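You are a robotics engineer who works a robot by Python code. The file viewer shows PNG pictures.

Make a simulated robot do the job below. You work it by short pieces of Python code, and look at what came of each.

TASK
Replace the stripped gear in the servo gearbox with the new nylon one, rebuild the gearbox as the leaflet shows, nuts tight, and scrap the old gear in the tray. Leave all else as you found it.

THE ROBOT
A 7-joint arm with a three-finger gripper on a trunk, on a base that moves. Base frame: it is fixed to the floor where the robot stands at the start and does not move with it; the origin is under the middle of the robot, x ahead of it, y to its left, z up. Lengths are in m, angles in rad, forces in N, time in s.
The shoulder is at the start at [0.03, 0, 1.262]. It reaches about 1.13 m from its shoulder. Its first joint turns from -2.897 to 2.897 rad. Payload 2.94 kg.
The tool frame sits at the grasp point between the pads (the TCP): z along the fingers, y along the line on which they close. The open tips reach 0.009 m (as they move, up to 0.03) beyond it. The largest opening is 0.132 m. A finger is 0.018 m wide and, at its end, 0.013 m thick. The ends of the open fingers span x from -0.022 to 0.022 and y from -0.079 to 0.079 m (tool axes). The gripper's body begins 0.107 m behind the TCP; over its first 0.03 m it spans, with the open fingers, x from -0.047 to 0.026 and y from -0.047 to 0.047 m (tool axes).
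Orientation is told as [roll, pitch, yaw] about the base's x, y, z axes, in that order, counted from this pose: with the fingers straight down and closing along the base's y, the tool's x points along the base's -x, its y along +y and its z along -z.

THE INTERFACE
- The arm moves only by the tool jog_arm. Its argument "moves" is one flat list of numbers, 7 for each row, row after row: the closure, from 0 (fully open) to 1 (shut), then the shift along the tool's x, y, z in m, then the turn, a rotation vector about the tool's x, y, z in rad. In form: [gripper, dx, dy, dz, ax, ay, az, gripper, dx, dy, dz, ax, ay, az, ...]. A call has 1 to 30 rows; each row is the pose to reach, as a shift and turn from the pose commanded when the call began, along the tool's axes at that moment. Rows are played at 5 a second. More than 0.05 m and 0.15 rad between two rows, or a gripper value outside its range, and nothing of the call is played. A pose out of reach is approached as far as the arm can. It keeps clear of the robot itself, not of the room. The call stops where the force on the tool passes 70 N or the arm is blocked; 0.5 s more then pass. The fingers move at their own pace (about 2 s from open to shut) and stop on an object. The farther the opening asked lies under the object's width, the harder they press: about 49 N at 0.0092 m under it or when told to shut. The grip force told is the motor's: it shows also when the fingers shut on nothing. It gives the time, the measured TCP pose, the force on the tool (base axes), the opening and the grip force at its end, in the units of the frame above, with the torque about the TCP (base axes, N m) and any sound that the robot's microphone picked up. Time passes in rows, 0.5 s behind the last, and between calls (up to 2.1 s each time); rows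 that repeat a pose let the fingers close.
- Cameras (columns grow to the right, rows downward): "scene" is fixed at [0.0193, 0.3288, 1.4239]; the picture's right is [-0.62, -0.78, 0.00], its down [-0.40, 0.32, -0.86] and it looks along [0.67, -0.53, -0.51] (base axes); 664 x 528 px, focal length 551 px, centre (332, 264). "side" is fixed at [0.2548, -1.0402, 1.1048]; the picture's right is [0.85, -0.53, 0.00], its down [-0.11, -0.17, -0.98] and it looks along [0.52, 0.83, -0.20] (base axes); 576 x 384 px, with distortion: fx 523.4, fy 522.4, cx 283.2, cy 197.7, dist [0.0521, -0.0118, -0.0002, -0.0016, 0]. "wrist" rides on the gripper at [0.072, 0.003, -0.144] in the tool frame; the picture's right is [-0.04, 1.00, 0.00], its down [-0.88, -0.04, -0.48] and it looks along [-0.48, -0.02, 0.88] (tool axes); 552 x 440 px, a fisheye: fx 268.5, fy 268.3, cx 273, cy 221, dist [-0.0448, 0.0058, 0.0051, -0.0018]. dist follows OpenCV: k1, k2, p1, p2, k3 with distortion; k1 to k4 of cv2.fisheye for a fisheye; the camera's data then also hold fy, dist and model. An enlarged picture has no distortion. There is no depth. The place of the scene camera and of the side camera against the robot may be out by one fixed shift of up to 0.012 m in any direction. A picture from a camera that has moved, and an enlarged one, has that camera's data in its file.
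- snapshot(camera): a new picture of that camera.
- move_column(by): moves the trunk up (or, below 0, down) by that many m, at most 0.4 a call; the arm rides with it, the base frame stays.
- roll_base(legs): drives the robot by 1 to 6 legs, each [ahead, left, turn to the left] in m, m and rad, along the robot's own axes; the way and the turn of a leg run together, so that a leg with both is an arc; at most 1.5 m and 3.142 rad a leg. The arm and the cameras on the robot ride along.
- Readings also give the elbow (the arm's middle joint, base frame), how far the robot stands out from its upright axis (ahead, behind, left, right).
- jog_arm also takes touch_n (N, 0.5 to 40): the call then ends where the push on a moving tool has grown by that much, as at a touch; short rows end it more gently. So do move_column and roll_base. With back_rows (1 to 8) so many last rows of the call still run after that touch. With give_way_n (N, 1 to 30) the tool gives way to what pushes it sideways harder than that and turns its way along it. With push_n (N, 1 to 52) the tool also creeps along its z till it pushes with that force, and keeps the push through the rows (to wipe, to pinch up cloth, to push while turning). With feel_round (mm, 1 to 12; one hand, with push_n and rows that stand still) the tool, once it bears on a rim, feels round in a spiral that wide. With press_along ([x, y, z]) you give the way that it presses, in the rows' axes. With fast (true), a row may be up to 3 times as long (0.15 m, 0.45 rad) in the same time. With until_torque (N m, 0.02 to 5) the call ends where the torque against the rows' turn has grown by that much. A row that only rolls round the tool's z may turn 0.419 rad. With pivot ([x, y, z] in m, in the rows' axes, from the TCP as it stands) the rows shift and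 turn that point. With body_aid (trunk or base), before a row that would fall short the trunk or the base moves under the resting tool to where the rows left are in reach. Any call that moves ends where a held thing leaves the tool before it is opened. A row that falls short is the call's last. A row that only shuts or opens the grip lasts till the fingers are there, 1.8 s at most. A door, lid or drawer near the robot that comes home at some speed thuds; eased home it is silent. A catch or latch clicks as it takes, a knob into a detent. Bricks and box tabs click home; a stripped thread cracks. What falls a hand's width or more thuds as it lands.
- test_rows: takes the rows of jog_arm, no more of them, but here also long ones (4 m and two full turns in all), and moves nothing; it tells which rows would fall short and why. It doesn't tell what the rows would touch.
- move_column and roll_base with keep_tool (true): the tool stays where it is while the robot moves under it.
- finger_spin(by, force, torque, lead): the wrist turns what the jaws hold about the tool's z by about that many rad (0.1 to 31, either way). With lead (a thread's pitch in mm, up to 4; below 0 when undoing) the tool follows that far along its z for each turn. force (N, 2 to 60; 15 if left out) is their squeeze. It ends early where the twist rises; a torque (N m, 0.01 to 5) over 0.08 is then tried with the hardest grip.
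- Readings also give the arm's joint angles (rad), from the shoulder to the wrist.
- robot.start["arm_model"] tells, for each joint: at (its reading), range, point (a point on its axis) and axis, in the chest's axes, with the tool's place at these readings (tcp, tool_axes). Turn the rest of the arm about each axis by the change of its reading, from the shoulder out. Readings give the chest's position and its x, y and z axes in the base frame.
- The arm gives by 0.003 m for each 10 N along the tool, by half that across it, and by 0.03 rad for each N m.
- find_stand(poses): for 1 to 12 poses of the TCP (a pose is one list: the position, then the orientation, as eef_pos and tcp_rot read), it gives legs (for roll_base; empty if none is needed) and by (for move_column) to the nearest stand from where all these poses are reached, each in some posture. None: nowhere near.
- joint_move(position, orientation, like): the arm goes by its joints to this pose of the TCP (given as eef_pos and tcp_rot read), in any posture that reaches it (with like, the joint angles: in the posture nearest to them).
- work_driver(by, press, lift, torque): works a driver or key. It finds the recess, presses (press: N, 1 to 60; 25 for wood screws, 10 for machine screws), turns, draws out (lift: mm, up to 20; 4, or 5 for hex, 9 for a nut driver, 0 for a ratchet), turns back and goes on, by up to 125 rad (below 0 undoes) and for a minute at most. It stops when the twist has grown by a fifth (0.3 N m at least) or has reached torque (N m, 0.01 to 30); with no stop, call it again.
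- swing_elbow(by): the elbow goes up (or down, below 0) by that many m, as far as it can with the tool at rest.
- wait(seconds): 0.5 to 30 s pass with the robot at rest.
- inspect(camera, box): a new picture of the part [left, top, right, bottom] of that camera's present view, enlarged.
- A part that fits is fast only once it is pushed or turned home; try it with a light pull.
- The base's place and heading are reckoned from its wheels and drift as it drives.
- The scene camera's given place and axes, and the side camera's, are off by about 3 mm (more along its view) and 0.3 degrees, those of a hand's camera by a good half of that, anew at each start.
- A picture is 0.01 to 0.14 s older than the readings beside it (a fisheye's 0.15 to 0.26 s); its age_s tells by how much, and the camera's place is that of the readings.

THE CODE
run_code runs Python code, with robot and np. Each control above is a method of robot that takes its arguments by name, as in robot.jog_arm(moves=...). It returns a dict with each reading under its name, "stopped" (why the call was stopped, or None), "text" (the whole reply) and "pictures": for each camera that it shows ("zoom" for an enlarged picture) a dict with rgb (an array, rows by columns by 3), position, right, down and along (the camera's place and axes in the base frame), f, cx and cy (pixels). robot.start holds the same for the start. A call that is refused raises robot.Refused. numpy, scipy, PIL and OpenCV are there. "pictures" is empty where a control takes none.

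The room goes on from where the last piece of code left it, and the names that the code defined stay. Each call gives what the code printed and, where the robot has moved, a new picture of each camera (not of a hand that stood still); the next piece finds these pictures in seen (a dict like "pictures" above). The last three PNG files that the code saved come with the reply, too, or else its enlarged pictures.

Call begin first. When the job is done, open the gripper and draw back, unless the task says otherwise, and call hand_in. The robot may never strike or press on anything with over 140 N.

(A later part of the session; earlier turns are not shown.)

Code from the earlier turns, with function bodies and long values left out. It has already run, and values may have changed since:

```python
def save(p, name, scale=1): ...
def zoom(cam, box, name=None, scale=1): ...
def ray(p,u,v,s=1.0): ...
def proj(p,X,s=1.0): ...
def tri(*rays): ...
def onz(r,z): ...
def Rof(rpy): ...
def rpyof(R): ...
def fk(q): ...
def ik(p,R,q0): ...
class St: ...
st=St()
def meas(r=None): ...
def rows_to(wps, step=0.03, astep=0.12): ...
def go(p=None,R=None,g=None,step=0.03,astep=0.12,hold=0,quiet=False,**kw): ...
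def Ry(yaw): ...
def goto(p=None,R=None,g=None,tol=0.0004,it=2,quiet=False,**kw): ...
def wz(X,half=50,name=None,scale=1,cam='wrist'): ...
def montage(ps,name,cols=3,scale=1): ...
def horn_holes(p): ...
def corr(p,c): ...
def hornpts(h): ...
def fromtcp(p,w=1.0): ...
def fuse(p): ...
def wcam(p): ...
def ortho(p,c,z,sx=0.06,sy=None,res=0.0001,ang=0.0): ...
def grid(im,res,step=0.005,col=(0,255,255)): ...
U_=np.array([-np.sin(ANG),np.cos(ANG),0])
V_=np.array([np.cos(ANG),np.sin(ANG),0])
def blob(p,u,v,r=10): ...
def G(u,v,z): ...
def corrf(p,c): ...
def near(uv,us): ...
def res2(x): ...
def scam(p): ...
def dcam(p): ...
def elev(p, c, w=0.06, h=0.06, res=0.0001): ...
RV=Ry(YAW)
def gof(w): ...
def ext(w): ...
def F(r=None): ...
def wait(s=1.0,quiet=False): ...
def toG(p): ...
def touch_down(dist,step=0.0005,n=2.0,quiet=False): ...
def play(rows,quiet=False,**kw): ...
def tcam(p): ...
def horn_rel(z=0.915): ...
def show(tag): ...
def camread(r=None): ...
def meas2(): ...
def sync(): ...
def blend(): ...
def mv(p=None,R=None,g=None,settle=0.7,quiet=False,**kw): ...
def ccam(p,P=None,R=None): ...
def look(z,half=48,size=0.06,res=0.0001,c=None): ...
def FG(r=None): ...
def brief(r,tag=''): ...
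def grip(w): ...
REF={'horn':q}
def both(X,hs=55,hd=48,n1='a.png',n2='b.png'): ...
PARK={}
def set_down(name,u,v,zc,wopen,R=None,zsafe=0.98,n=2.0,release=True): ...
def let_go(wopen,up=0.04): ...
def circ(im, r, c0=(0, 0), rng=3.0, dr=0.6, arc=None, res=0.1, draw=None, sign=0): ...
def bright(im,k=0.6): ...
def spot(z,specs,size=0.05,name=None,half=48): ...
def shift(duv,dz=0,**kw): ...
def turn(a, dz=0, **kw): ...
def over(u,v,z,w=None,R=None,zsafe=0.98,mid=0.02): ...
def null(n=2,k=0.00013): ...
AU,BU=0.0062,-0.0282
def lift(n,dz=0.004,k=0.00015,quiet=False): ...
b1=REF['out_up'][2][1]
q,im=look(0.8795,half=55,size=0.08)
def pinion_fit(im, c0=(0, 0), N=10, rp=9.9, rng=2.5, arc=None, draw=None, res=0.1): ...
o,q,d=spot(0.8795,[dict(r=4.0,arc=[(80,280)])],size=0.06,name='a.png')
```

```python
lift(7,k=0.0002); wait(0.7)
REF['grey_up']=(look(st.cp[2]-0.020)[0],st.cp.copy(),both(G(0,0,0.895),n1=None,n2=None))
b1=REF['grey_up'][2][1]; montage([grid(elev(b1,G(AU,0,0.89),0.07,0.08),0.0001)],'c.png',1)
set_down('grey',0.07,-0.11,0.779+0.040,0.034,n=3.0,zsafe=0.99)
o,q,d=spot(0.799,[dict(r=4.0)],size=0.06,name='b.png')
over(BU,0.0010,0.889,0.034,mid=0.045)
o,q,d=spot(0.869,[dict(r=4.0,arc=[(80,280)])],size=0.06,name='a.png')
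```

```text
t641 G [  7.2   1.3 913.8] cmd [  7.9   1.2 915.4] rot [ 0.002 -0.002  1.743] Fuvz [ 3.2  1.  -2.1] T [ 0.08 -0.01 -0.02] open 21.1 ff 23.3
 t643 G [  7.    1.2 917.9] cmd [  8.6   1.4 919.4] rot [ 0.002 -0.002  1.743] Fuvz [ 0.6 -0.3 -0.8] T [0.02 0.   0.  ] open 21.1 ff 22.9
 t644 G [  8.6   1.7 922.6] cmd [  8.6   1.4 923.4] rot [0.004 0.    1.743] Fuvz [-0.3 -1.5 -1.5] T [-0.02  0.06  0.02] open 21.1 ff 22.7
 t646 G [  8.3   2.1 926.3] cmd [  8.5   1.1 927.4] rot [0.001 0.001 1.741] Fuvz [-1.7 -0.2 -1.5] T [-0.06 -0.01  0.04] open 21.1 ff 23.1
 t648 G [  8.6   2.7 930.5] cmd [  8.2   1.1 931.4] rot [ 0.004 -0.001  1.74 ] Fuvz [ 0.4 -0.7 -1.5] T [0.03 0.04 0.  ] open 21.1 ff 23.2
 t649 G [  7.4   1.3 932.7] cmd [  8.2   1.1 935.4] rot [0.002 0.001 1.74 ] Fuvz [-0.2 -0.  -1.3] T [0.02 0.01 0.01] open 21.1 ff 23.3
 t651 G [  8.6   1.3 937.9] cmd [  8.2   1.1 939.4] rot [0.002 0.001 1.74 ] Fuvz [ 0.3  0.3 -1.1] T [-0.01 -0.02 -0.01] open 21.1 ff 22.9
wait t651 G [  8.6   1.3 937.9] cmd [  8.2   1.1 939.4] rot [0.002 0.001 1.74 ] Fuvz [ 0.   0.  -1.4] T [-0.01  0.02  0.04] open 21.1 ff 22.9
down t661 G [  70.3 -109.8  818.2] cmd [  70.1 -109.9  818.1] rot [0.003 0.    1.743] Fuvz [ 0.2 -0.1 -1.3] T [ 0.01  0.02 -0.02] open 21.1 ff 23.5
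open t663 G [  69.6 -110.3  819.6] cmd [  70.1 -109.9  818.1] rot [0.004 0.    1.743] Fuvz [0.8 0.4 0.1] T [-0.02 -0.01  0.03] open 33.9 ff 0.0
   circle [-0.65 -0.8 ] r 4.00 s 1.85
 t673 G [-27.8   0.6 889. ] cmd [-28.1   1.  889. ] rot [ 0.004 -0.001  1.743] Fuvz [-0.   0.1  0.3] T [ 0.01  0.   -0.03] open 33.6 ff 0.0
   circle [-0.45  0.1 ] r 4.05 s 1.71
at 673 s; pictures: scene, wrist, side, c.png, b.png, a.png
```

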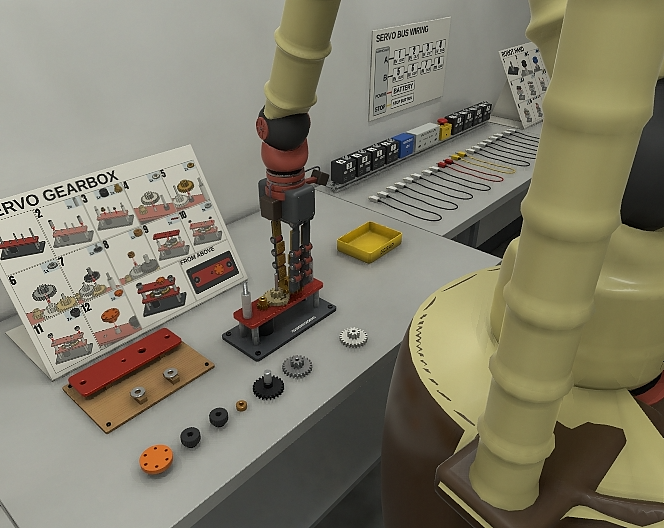

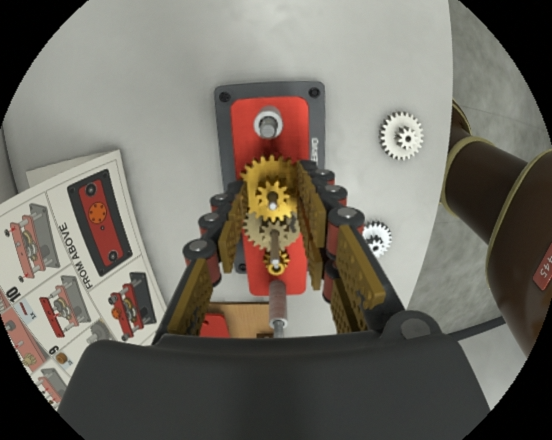

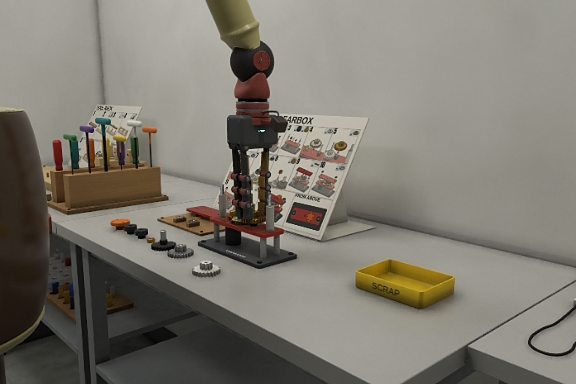

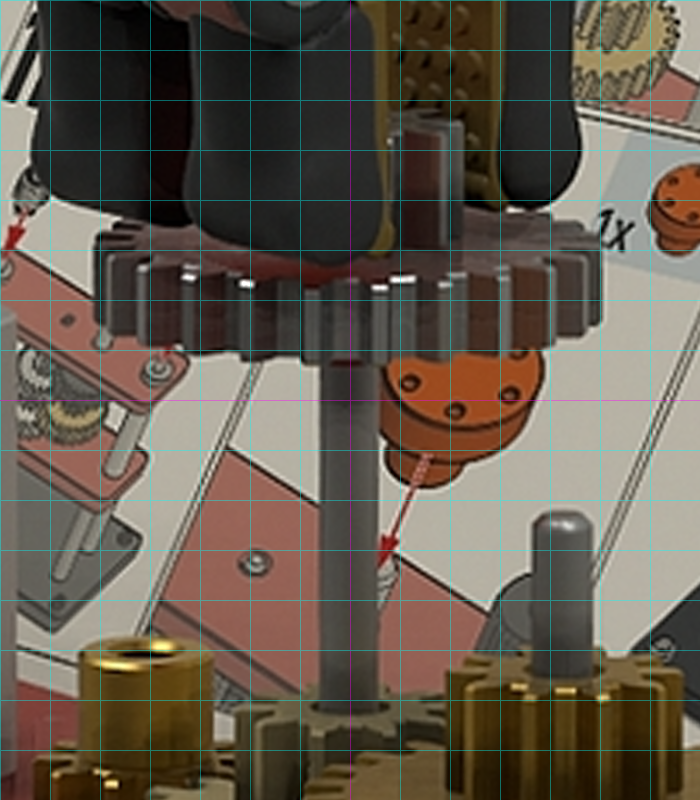

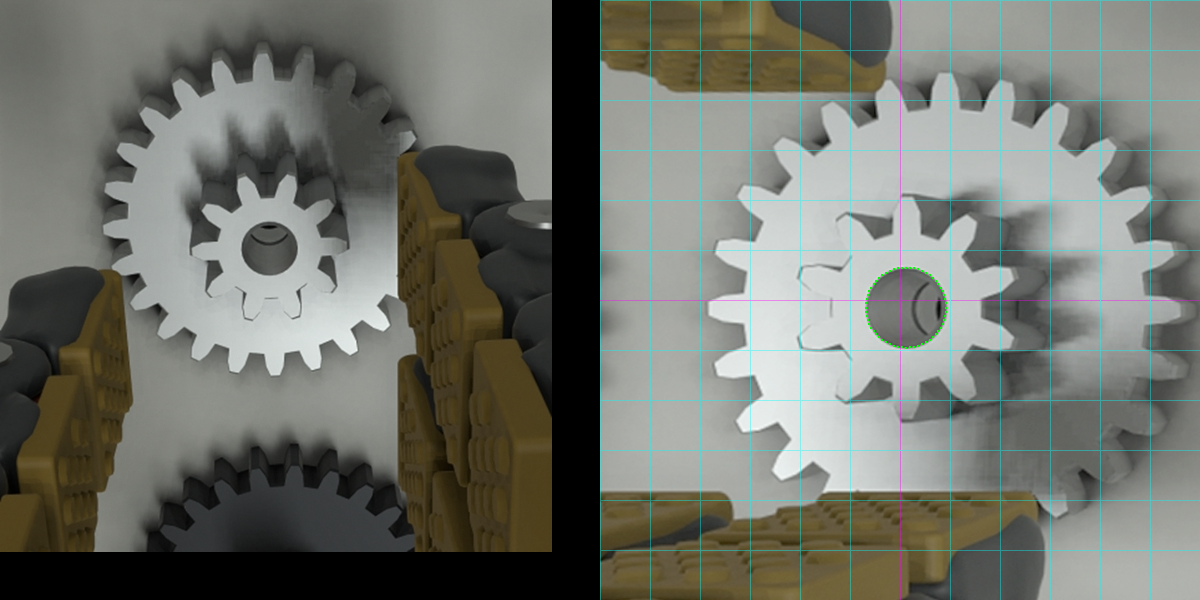

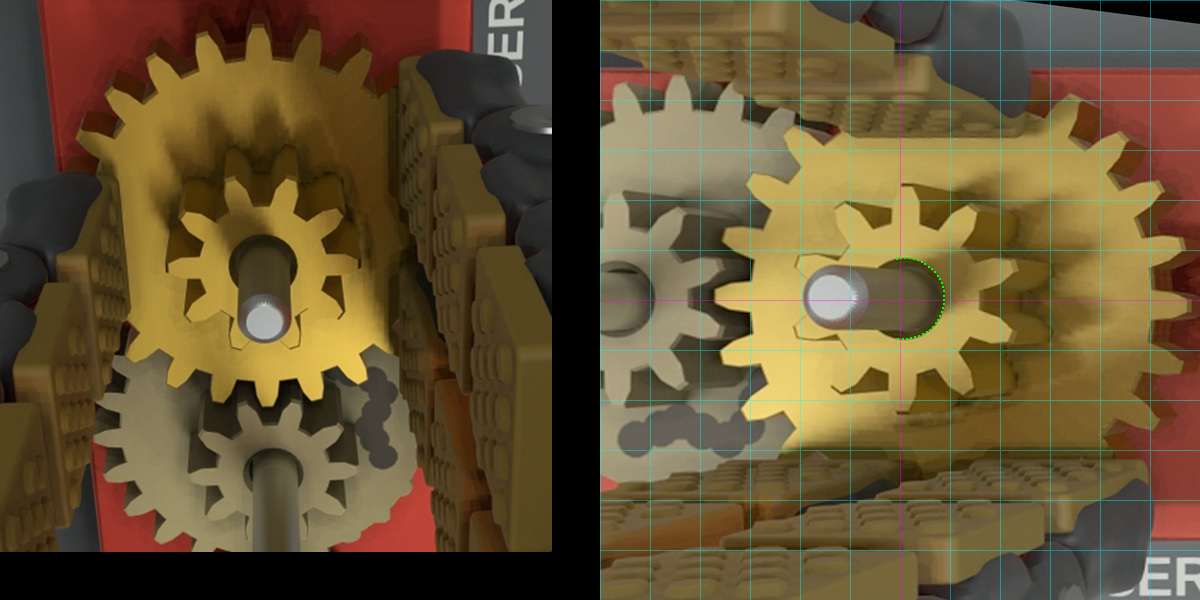

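```python
go(st.cp+V_*0.0005,quiet=True)
grip(0.016); null(2,0.0002)
o,q,d=spot(0.869,[dict(r=4.0,arc=[(80,280)])],size=0.06)
REF['brass']=(q,st.cp.copy())
ok=lift(3,k=0.0002)
both(G(-0.02,0,0.865),n1='b.png',n2='c.png');
```

```text
grip t676 G [-28.8   0.7 889.6] cmd [-28.1   1.5 889. ] rot [-0.001 -0.006  1.741] Fuvz [-0.2 -0.9 -0.1] T [0.03 0.02 0.02] open 21.1 ff 24.5
   circle [ 0.3  -0.55] r 4.05 s 1.44
 t677 G [-28.3   1.1 893.7] cmd [-28.1   1.5 893. ] rot [-0.001 -0.006  1.741] Fuvz [ 0.2 -0.4 -1.4] T [-0.03  0.02  0.03] open 21.1 ff 24.3
 t679 G [-29.3   1.7 898.3] cmd [-28.1   1.5 897. ] rot [-0.003 -0.006  1.741] Fuvz [ 0.2  0.5 -1.1] T [ 0.   -0.05 -0.02] open 21.1 ff 24.4
 t680 G [-27.3   0.3 900.3] cmd [-28.1   1.5 901. ] rot [-0.003 -0.004  1.741] Fuvz [-1.   1.  -1.1] T [ 0.01 -0.05 -0.03] open 21.1 ff 24.9
at 680 s; pictures: scene, wrist, side, b.png, c.png
```

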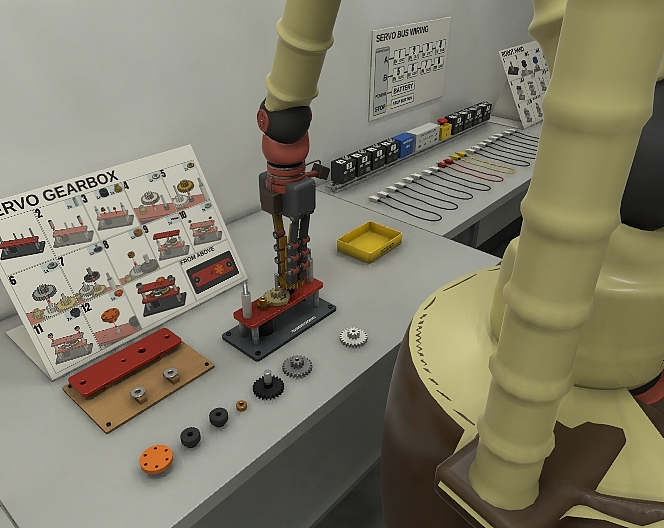

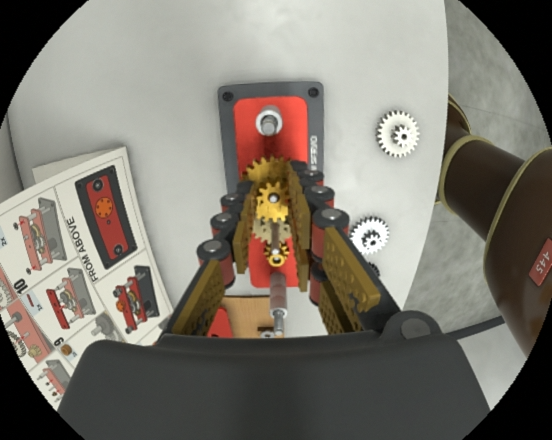

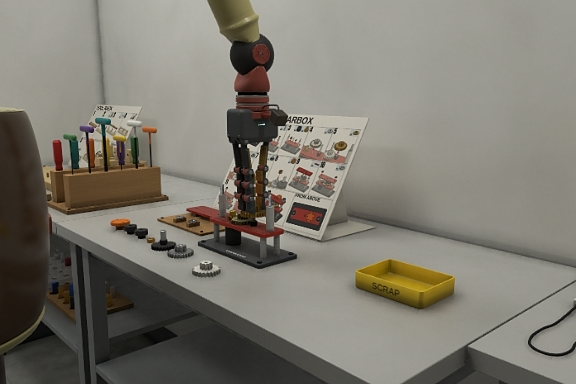

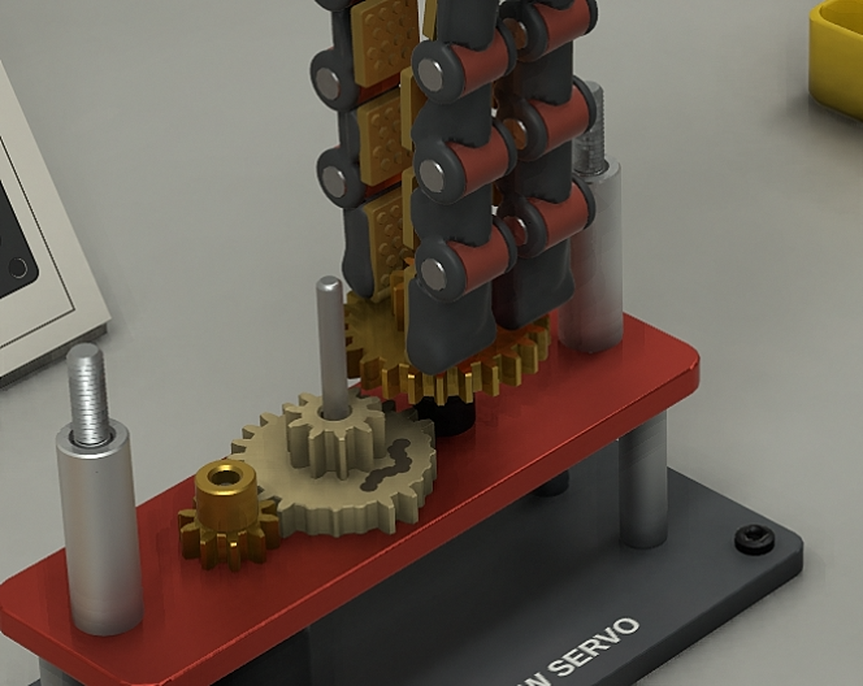

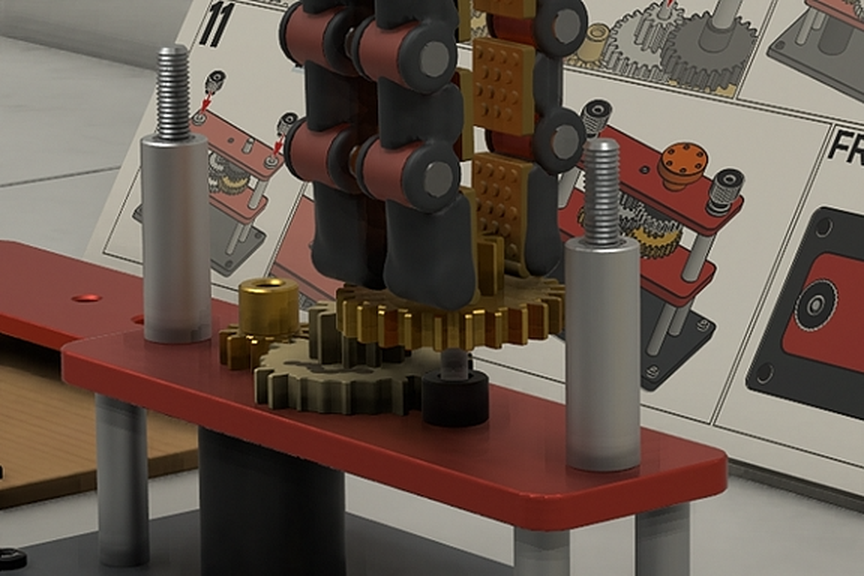

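```python
lift(7,k=0.0002); wait(0.7)
REF['brass_up']=(look(st.cp[2]-0.020)[0],st.cp.copy(),both(G(-0.02,0,0.885),n1=None,n2=None))
set_down('brass',0.005,-0.11,0.779+0.040,0.034,n=3.0,zsafe=0.99)
o,q,d=spot(0.799,[dict(r=4.0)],size=0.06,name='b.png')
over(AU+0.0005,0.0013,0.93,0.034)
q,im=look(0.8475,half=60,size=0.1); montage([q['rgb'],grid(bright(im),0.0001)[200:800]],'c.png',2); REF['mesh_old']=q
REF['old_fix']=both(G(0,0,0.86),n1=None,n2=None)
mv(G(AU+0.0005,0.0013,0.8795),RV,step=0.007)
o,q,d=spot(0.8595,[dict(r=4.0,arc=[(80,280)])],size=0.06,name='a.png')
```

```text
t682 G [-28.9   2.  903.9] cmd [-28.3   1.6 905. ] rot [-0.002 -0.006  1.741] Fuvz [ 1.3  2.  -2. ] T [ 0.07 -0.05 -0.02] open 21.1 ff 24.2
 t684 G [-29.    2.5 908.3] cmd [-28.1   2.1 909. ] rot [ 0.003 -0.006  1.742] Fuvz [-0.  -2.9 -1.7] T [-0.03  0.07  0.02] open 21.1 ff 24.4
 t685 G [-28.4   1.7 912.9] cmd [-28.1   1.5 913. ] rot [-0.003 -0.006  1.742] Fuvz [-0.6 -0.3 -1. ] T [-0.02 -0.01  0.  ] open 21.1 ff 24.6
 t687 G [-28.9   0.4 914.6] cmd [-28.1   1.5 917. ] rot [-0.003 -0.006  1.742] Fuvz [ 0.2 -0.  -1.2] T [ 0.    0.02 -0.02] open 21.1 ff 24.4
 t688 G [-29.6   1.3 919.7] cmd [-28.1   1.5 921. ] rot [-0.003 -0.006  1.742] Fuvz [-0.4 -0.2 -1.2] T [ 0.02 -0.02  0.01] open 21.1 ff 24.5
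 t690 G [-26.6   0.3 924. ] cmd [-28.1   1.5 925. ] rot [-0.003 -0.006  1.742] Fuvz [ 0.   0.2 -0.4] T [-0.01  0.02  0.01] open 15.9 ff 0.0
 t691 G [-26.1   0.7 924.5] cmd [-26.5   0.6 924.7] rot [-0.003 -0.006  1.742] Fuvz [-0.  -0.4 -0.6] T [-0.02 -0.04  0.03] open 15.9 ff 0.0
    >> stopped in row 3: the held thing left the tool; the commanded pose is now the measured one
HALT
wait t691 G [-26.2   0.5 924.5] cmd [-26.5   0.6 924.7] rot [-0.003 -0.006  1.742] Fuvz [0.3 0.5 0.1] T [-0.01  0.01  0.01] open 15.9 ff 0.1
NO TOUCH t703 G [   3.2 -108.5  814.5] cmd [   5.2 -109.8  813.4] rot [-0.003 -0.003  1.742] Fuvz [-0.3 -0.3 -0. ] T [ 0.02  0.03 -0.01] open 15.9 ff 0.1
   circle [ 3.05 -2.8 ] r 3.25 s 0.33
 t710 G [  6.2   1.3 929.9] cmd [  6.4   1.2 930. ] rot [-0.002 -0.003  1.742] Fuvz [-0.1 -0.  -0.3] T [-0.01  0.01  0.  ] open 33.5 ff 0.1
 t712 G [  6.    2.3 884.7] cmd [  6.6   1.4 880.5] rot [0.013 0.007 1.737] Fuvz [ 1.9 -5.  14.6] T [-0.24  0.39 -0.17] open 34.5 ff 2.5
   circle [-1.65 -0.95] r 3.90 s 1.33
at 712 s; pictures: scene, wrist, side, b.png, c.png, a.png
```

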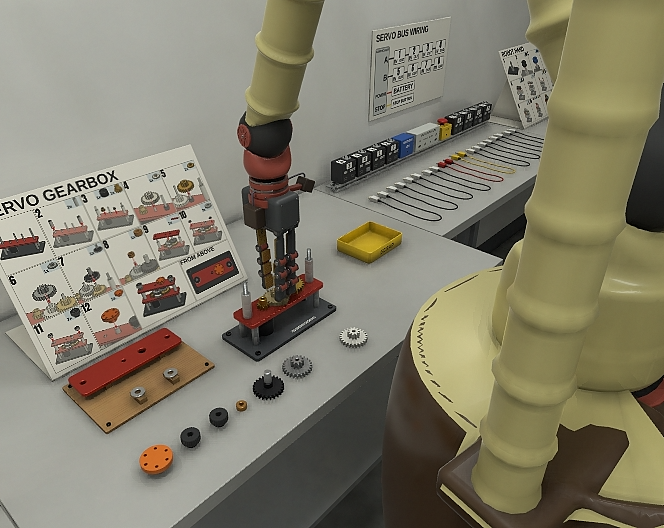

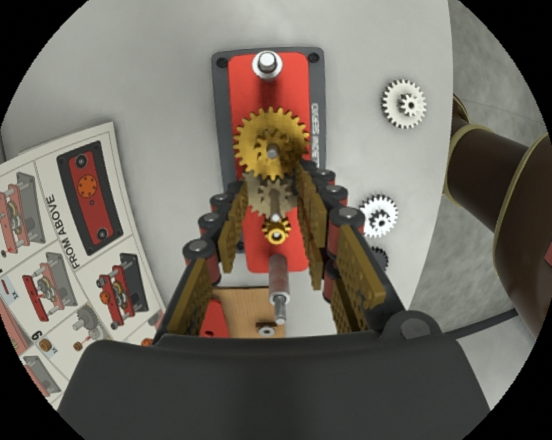

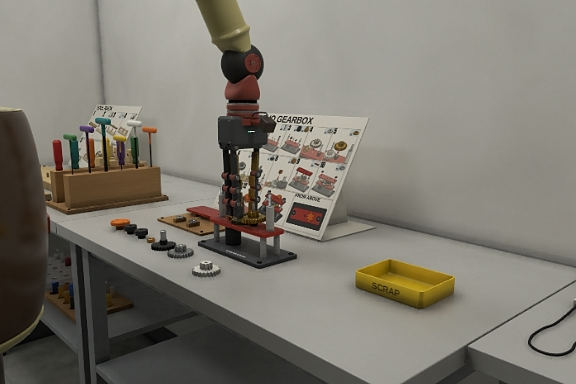

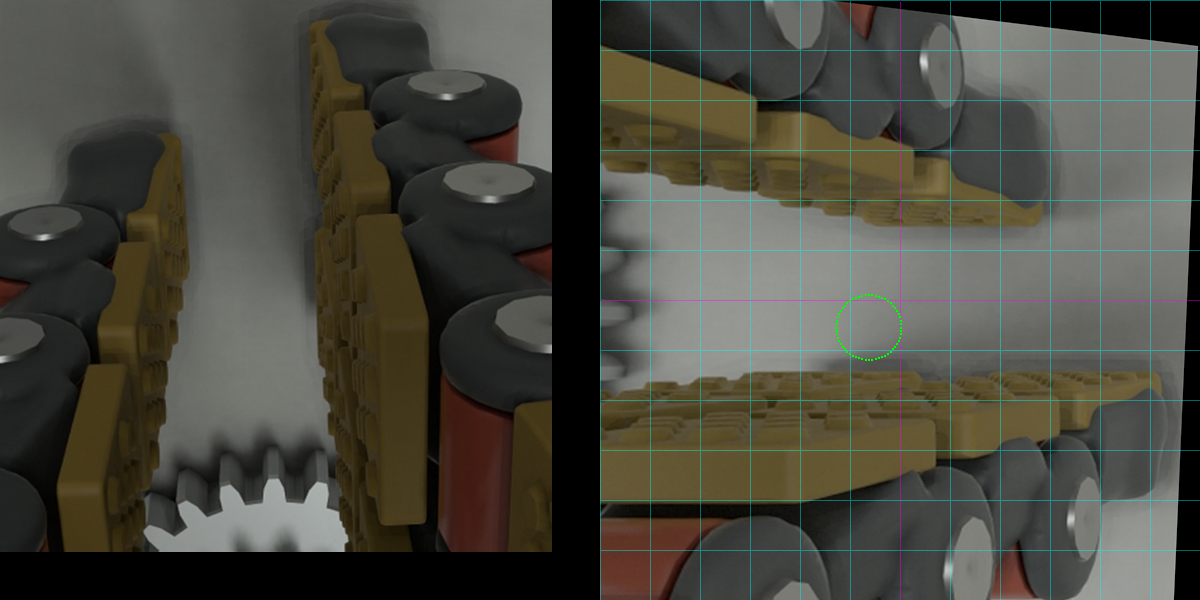

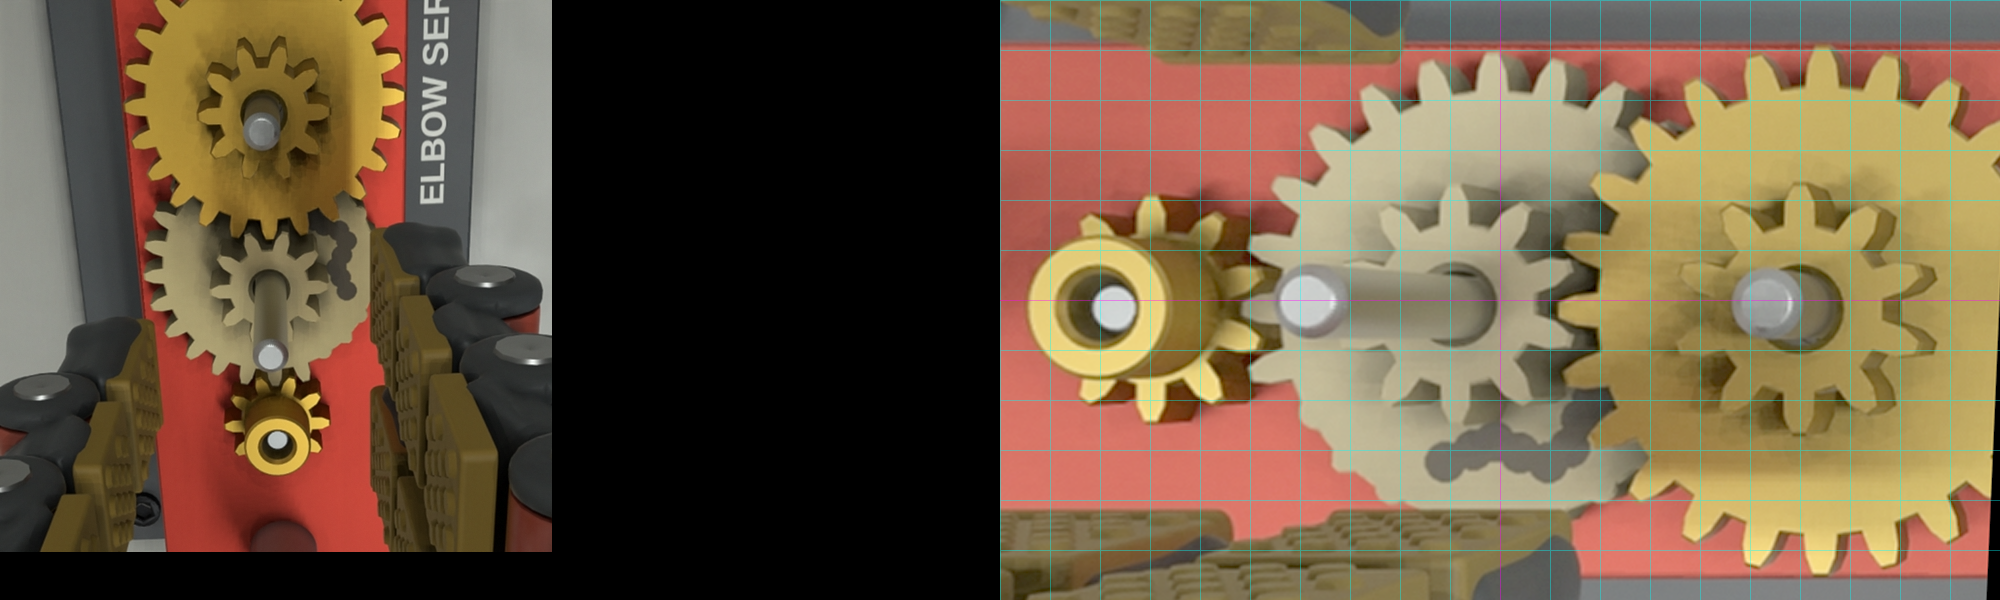

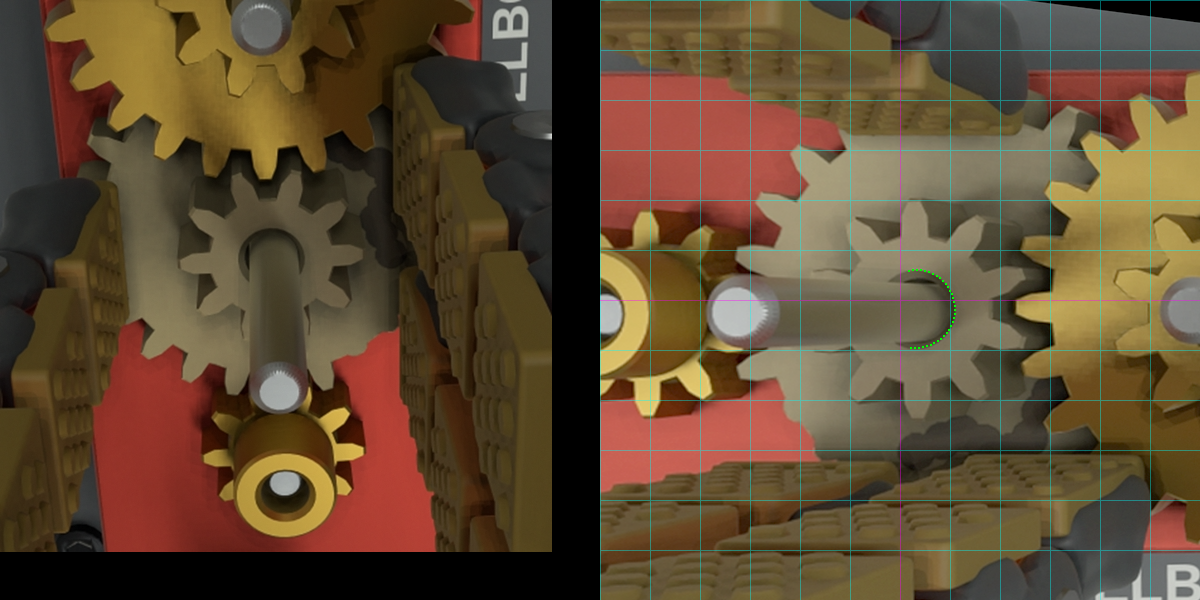

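```python
go(st.cp+[0,0,0.012],step=0.004)
mv(G(BU,0.0010,0.95),RV,gof(0.062),hold=4)
q,im=look(0.857,half=60,size=0.1); montage([q['rgb'],grid(bright(im),0.0001)[200:800]],'a.png',2)
a1,b1=both(G(-0.01,0,0.86),n1='b.png',n2=None)
montage([grid(elev(b1,G(BU,0,0.865),0.09,0.07),0.0001)],'c.png',1)
```

```text
t713 G [  6.2   1.6 892. ] cmd [  6.6   1.4 892.5] rot [0.001 0.001 1.741] Fuvz [-0.6  0.1 -0.6] T [0.   0.   0.01] open 33.9 ff 0.1
 t716 G [-28.1   1.9 949.7] cmd [-28.2   1.1 949.9] rot [0.001 0.001 1.741] Fuvz [-0.1 -0.1 -0.1] T [ 0.01 -0.01 -0.02] open 61.6 ff 0.0
at 716 s; pictures: scene, wrist, side, a.png, b.png, c.png
```

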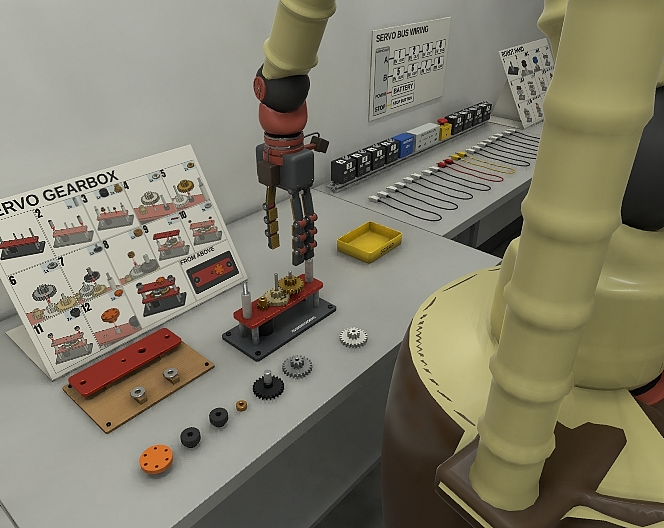

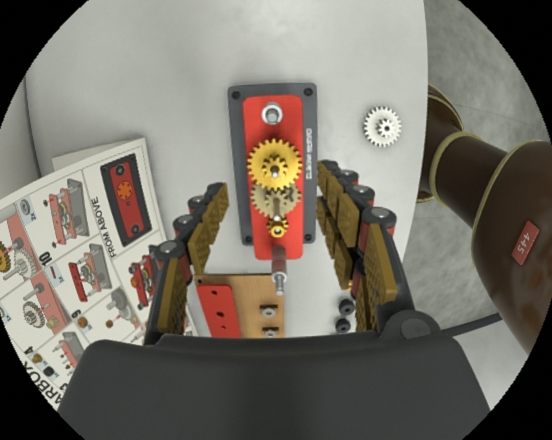

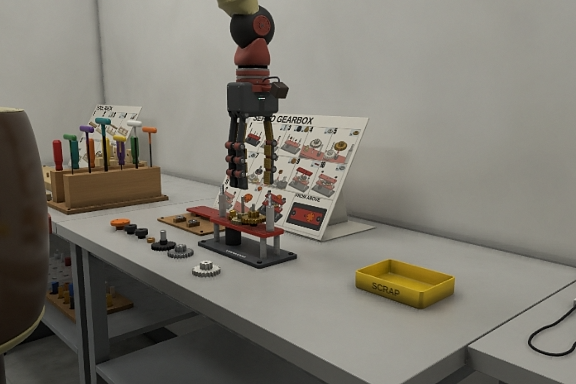

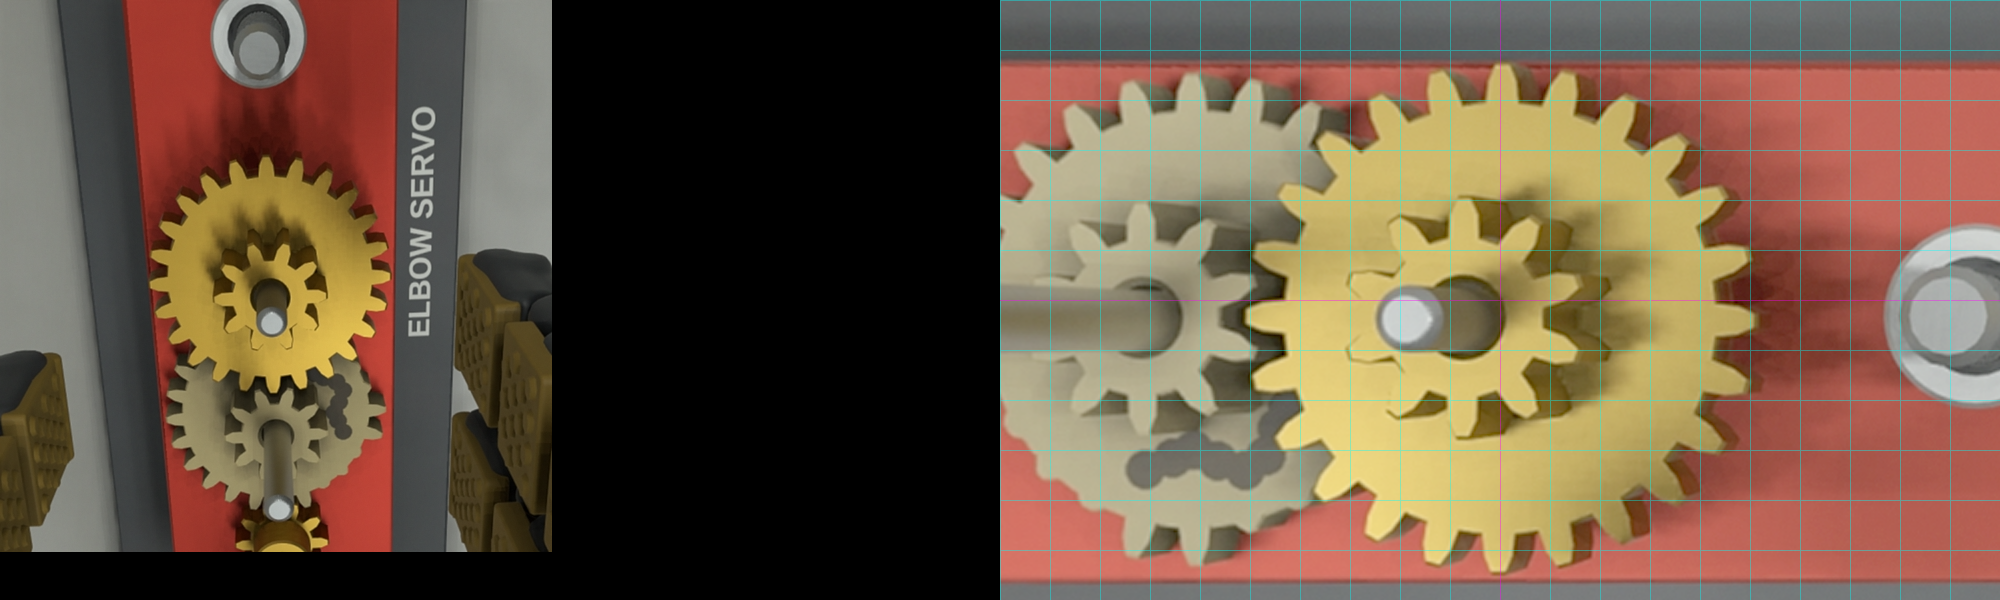

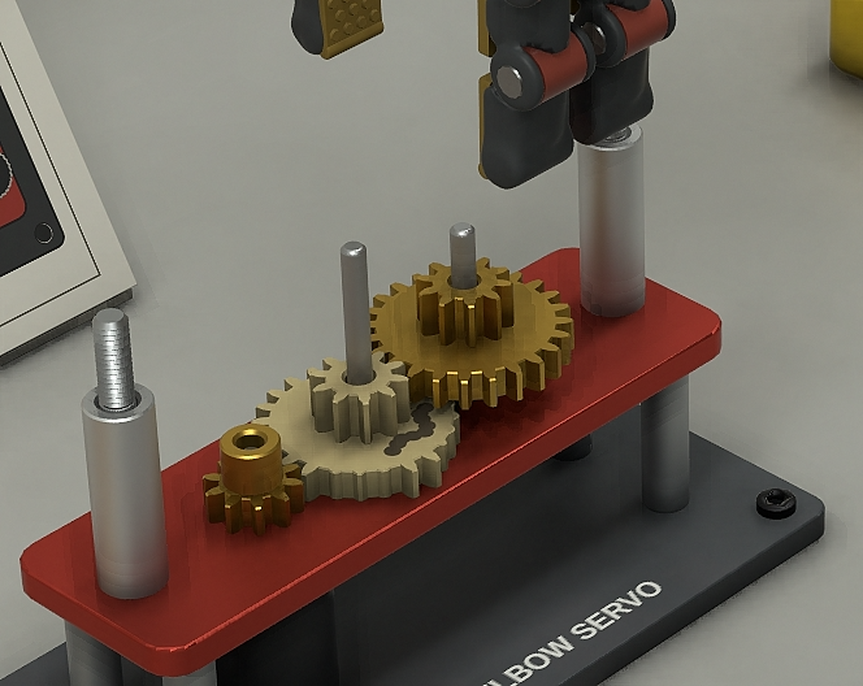

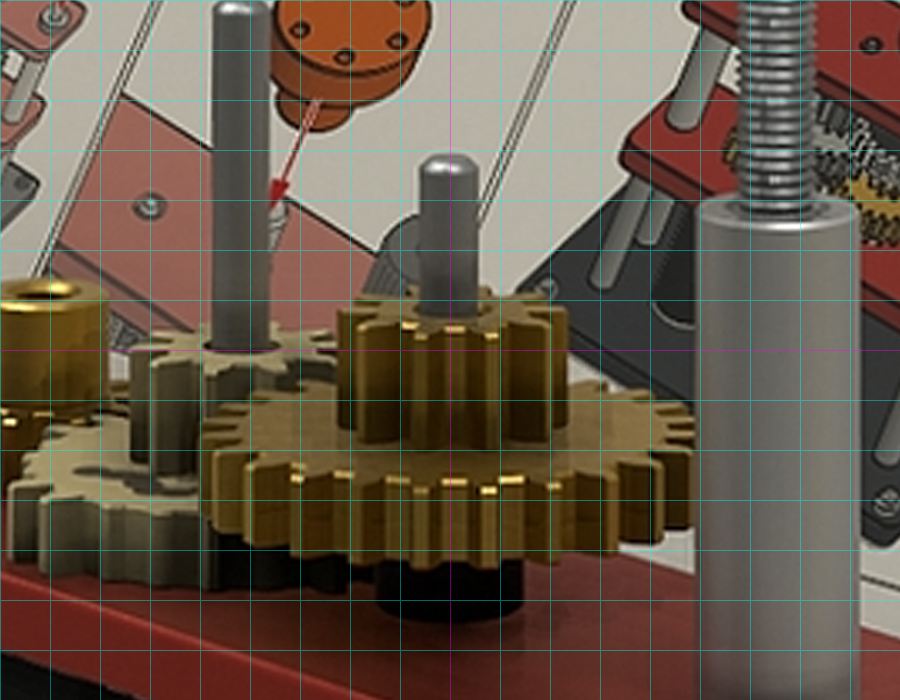

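```python
def held(minf=8):
    if st.r['finger_force']<minf: raise RuntimeError('grip lost: opening %.4f'%st.r['opening'])
def lift(n,dz=0.004,k=0.0002,quiet=False):
    for i in range(n):
        f=FG(); d=(U_*f[0]+V_*f[1])*k if np.hypot(f[0],f[1])>1.0 else 0
        r=go(st.cp+[0,0,dz]+d,step=0.001,hold=3,quiet=quiet)
        held()
        if r['stopped'] or F()[2]<-8: raise RuntimeError('lift halted')
    return True
def set_down(name,u,v,zc,wopen,R=None,zsafe=0.98,n=3.0,release=True):
    R=RV if R is None else R
    held()
    c=st.cp.copy(); c[2]=max(zsafe,c[2]); go(c,quiet=True); held()
    go(G(u,v,zsafe),R,quiet=True); held()
    mv(G(u,v,zc+0.03),R,quiet=True); mv(G(u,v,zc+0.006),R,step=0.01,quiet=True); held()
    r=touch_down(0.012,n=n,quiet=True); stp=r['stopped']; r=wait(0.7,True); brief(r,'down' if stp else 'NO TOUCH')
    PARK[name]=dict(p=st.cp.copy(),R=R,w=r['opening'])
    if not stp: raise RuntimeError('no touch')
    if release: let_go(wopen)
mv(G(BU,0.0008,0.895),RV,quiet=True)
r=mv(G(BU,0.0008,0.8795),RV,step=0.004,touch_n=5)
o,q,d=spot(0.869,[dict(r=4.0,arc=[(80,280)])],size=0.07)
if np.linalg.norm(o[0])>1.0: shift(o[0]*0.5); o,q,d=spot(0.869,[dict(r=4.0,arc=[(80,280)])],size=0.07)
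grip(0.043); null(2,0.0002)
o,q,d=spot(0.869,[dict(r=4.0,arc=[(80,280)])],size=0.07,name='a.png',half=55)
REF['brass']=(q,st.cp.copy())
lift(3)
both(G(-0.02,0,0.865),n1='b.png',n2='c.png');
```

```text
t719 G [-29.3   0.  878.4] cmd [-28.2   0.7 879.4] rot [ 0.001 -0.001  1.741] Fuvz [-0.1  0.2  0. ] T [ 0.02 -0.02 -0.02] open 61.6 ff 0.0
   circle [0.9 0. ] r 4.05 s 1.76
grip t722 G [-29.    0.1 878. ] cmd [-28.2   0.7 879.4] rot [0.002 0.001 1.741] Fuvz [ 0.7 -0.7 -0.2] T [ 0.01  0.02 -0.01] open 50.2 ff 28.2
   circle [0.8  0.05] r 4.10 s 1.78
 t723 G [-28.6   1.  882.8] cmd [-28.2   0.7 883.4] rot [ 0.002 -0.001  1.741] Fuvz [ 3.3 -0.5 -1.5] T [0.03 0.01 0.  ] open 50.2 ff 27.9
 t725 G [-28.6   0.  885.2] cmd [-27.6   0.6 887.4] rot [0.002 0.001 1.741] Fuvz [ 1.5 -0.3 -1.6] T [-0.01  0.02 -0.03] open 50.2 ff 28.6
 t726 G [-28.1  -0.1 891.1] cmd [-27.3   0.6 891.4] rot [0.002 0.001 1.741] Fuvz [-0.7 -0.  -1.6] T [ 0.03 -0.04  0.01] open 50.2 ff 28.1
at 726 s; pictures: scene, wrist, side, a.png, b.png, c.png
```

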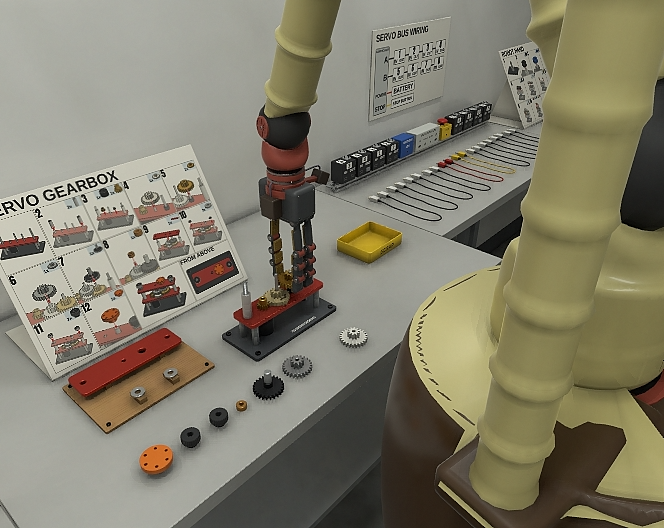

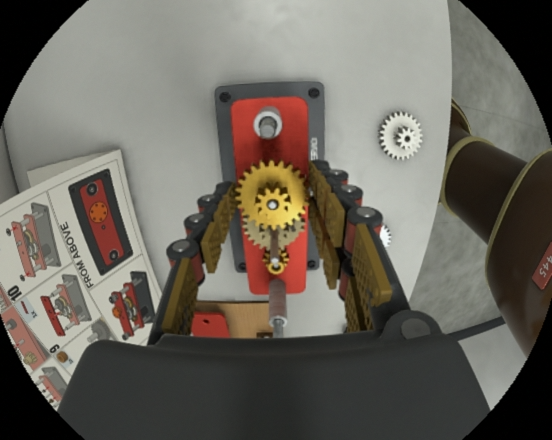

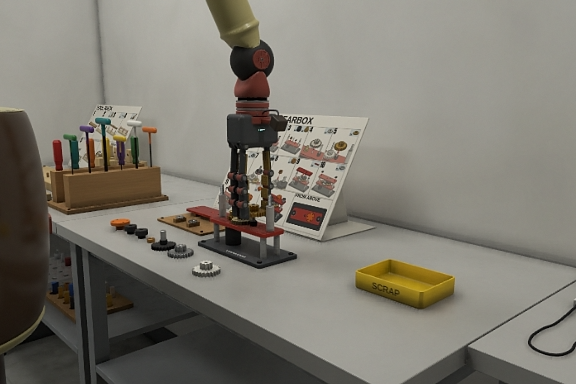

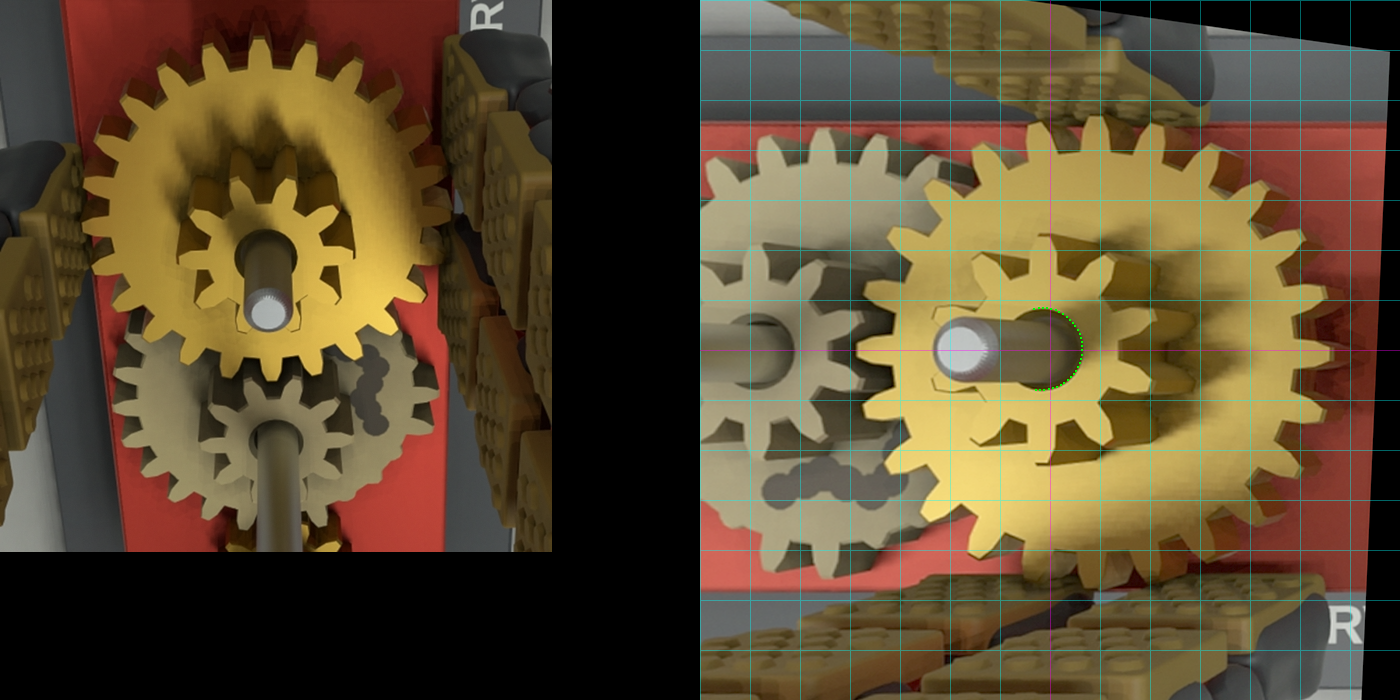

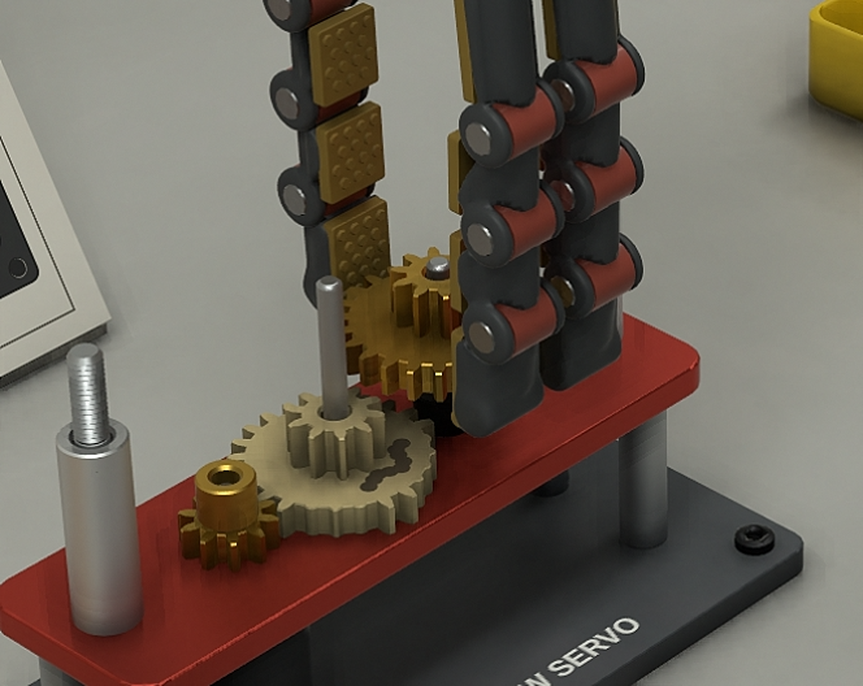

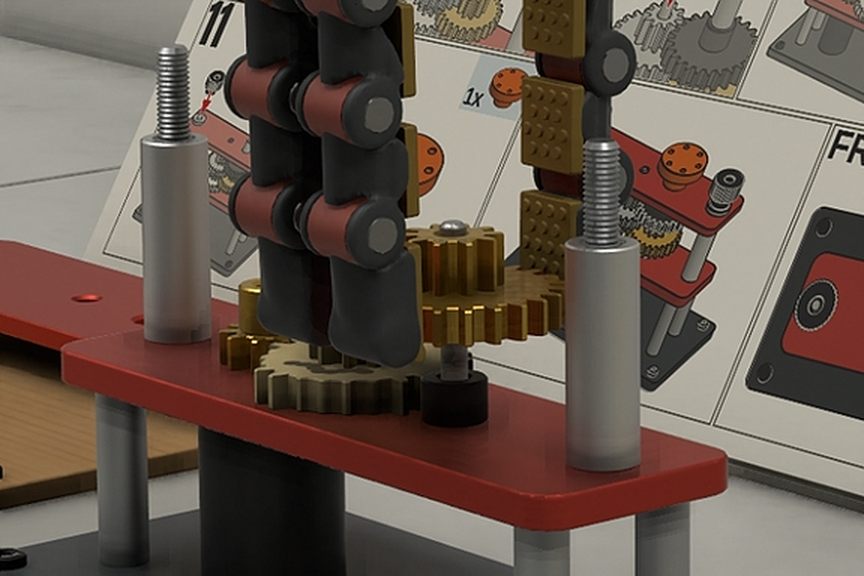

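```python
lift(7); wait(0.7); held()
REF['brass_up']=(look(st.cp[2]-0.0095,half=55)[0],st.cp.copy(),both(G(-0.02,0,0.885),n1='b.png',n2='c.png'))
```

```text
t728 G [-28.4   1.4 894.3] cmd [-27.3   0.6 895.4] rot [0.002 0.001 1.741] Fuvz [-1.5  0.1 -2.1] T [-0.06  0.01 -0.01] open 50.2 ff 28.4
 t730 G [-28.    0.8 898.6] cmd [-27.6   0.6 899.4] rot [0.002 0.001 1.741] Fuvz [ 0.7  0.1 -1.2] T [ 0.03 -0.01 -0.01] open 50.2 ff 27.9
 t731 G [-28.8   0.2 902.3] cmd [-27.6   0.6 903.4] rot [0.002 0.001 1.741] Fuvz [ 0.6 -1.3 -1.6] T [0.02 0.03 0.02] open 50.2 ff 28.3
 t733 G [-28.1   1.  907.4] cmd [-27.4   0.3 907.4] rot [0.002 0.001 1.741] Fuvz [ 0.3 -0.  -1.6] T [0.04 0.   0.02] open 50.2 ff 28.0
 t734 G [-29.   -0.4 911. ] cmd [-27.4   0.3 911.4] rot [0.002 0.001 1.741] Fuvz [ 0.7 -0.2 -1. ] T [0.02 0.   0.01] open 50.2 ff 28.3
 t736 G [-28.6   0.1 915.1] cmd [-27.4   0.3 915.4] rot [0.002 0.001 1.741] Fuvz [ 0.  -0.1 -1.3] T [-0.02  0.01  0.  ] open 50.2 ff 28.8
 t737 G [-28.6   1.4 918.9] cmd [-27.4   0.3 919.4] rot [0.002 0.001 1.741] Fuvz [-0.4 -0.  -1.5] T [0.01 0.01 0.  ] open 50.2 ff 28.6
wait t738 G [-28.7   1.2 918.9] cmd [-27.4   0.3 919.4] rot [0.002 0.001 1.741] Fuvz [ 0.2 -0.1 -1.7] T [ 0.   -0.01  0.02] open 50.2 ff 28.6
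at 738 s; pictures: scene, wrist, side, b.png, c.png
```

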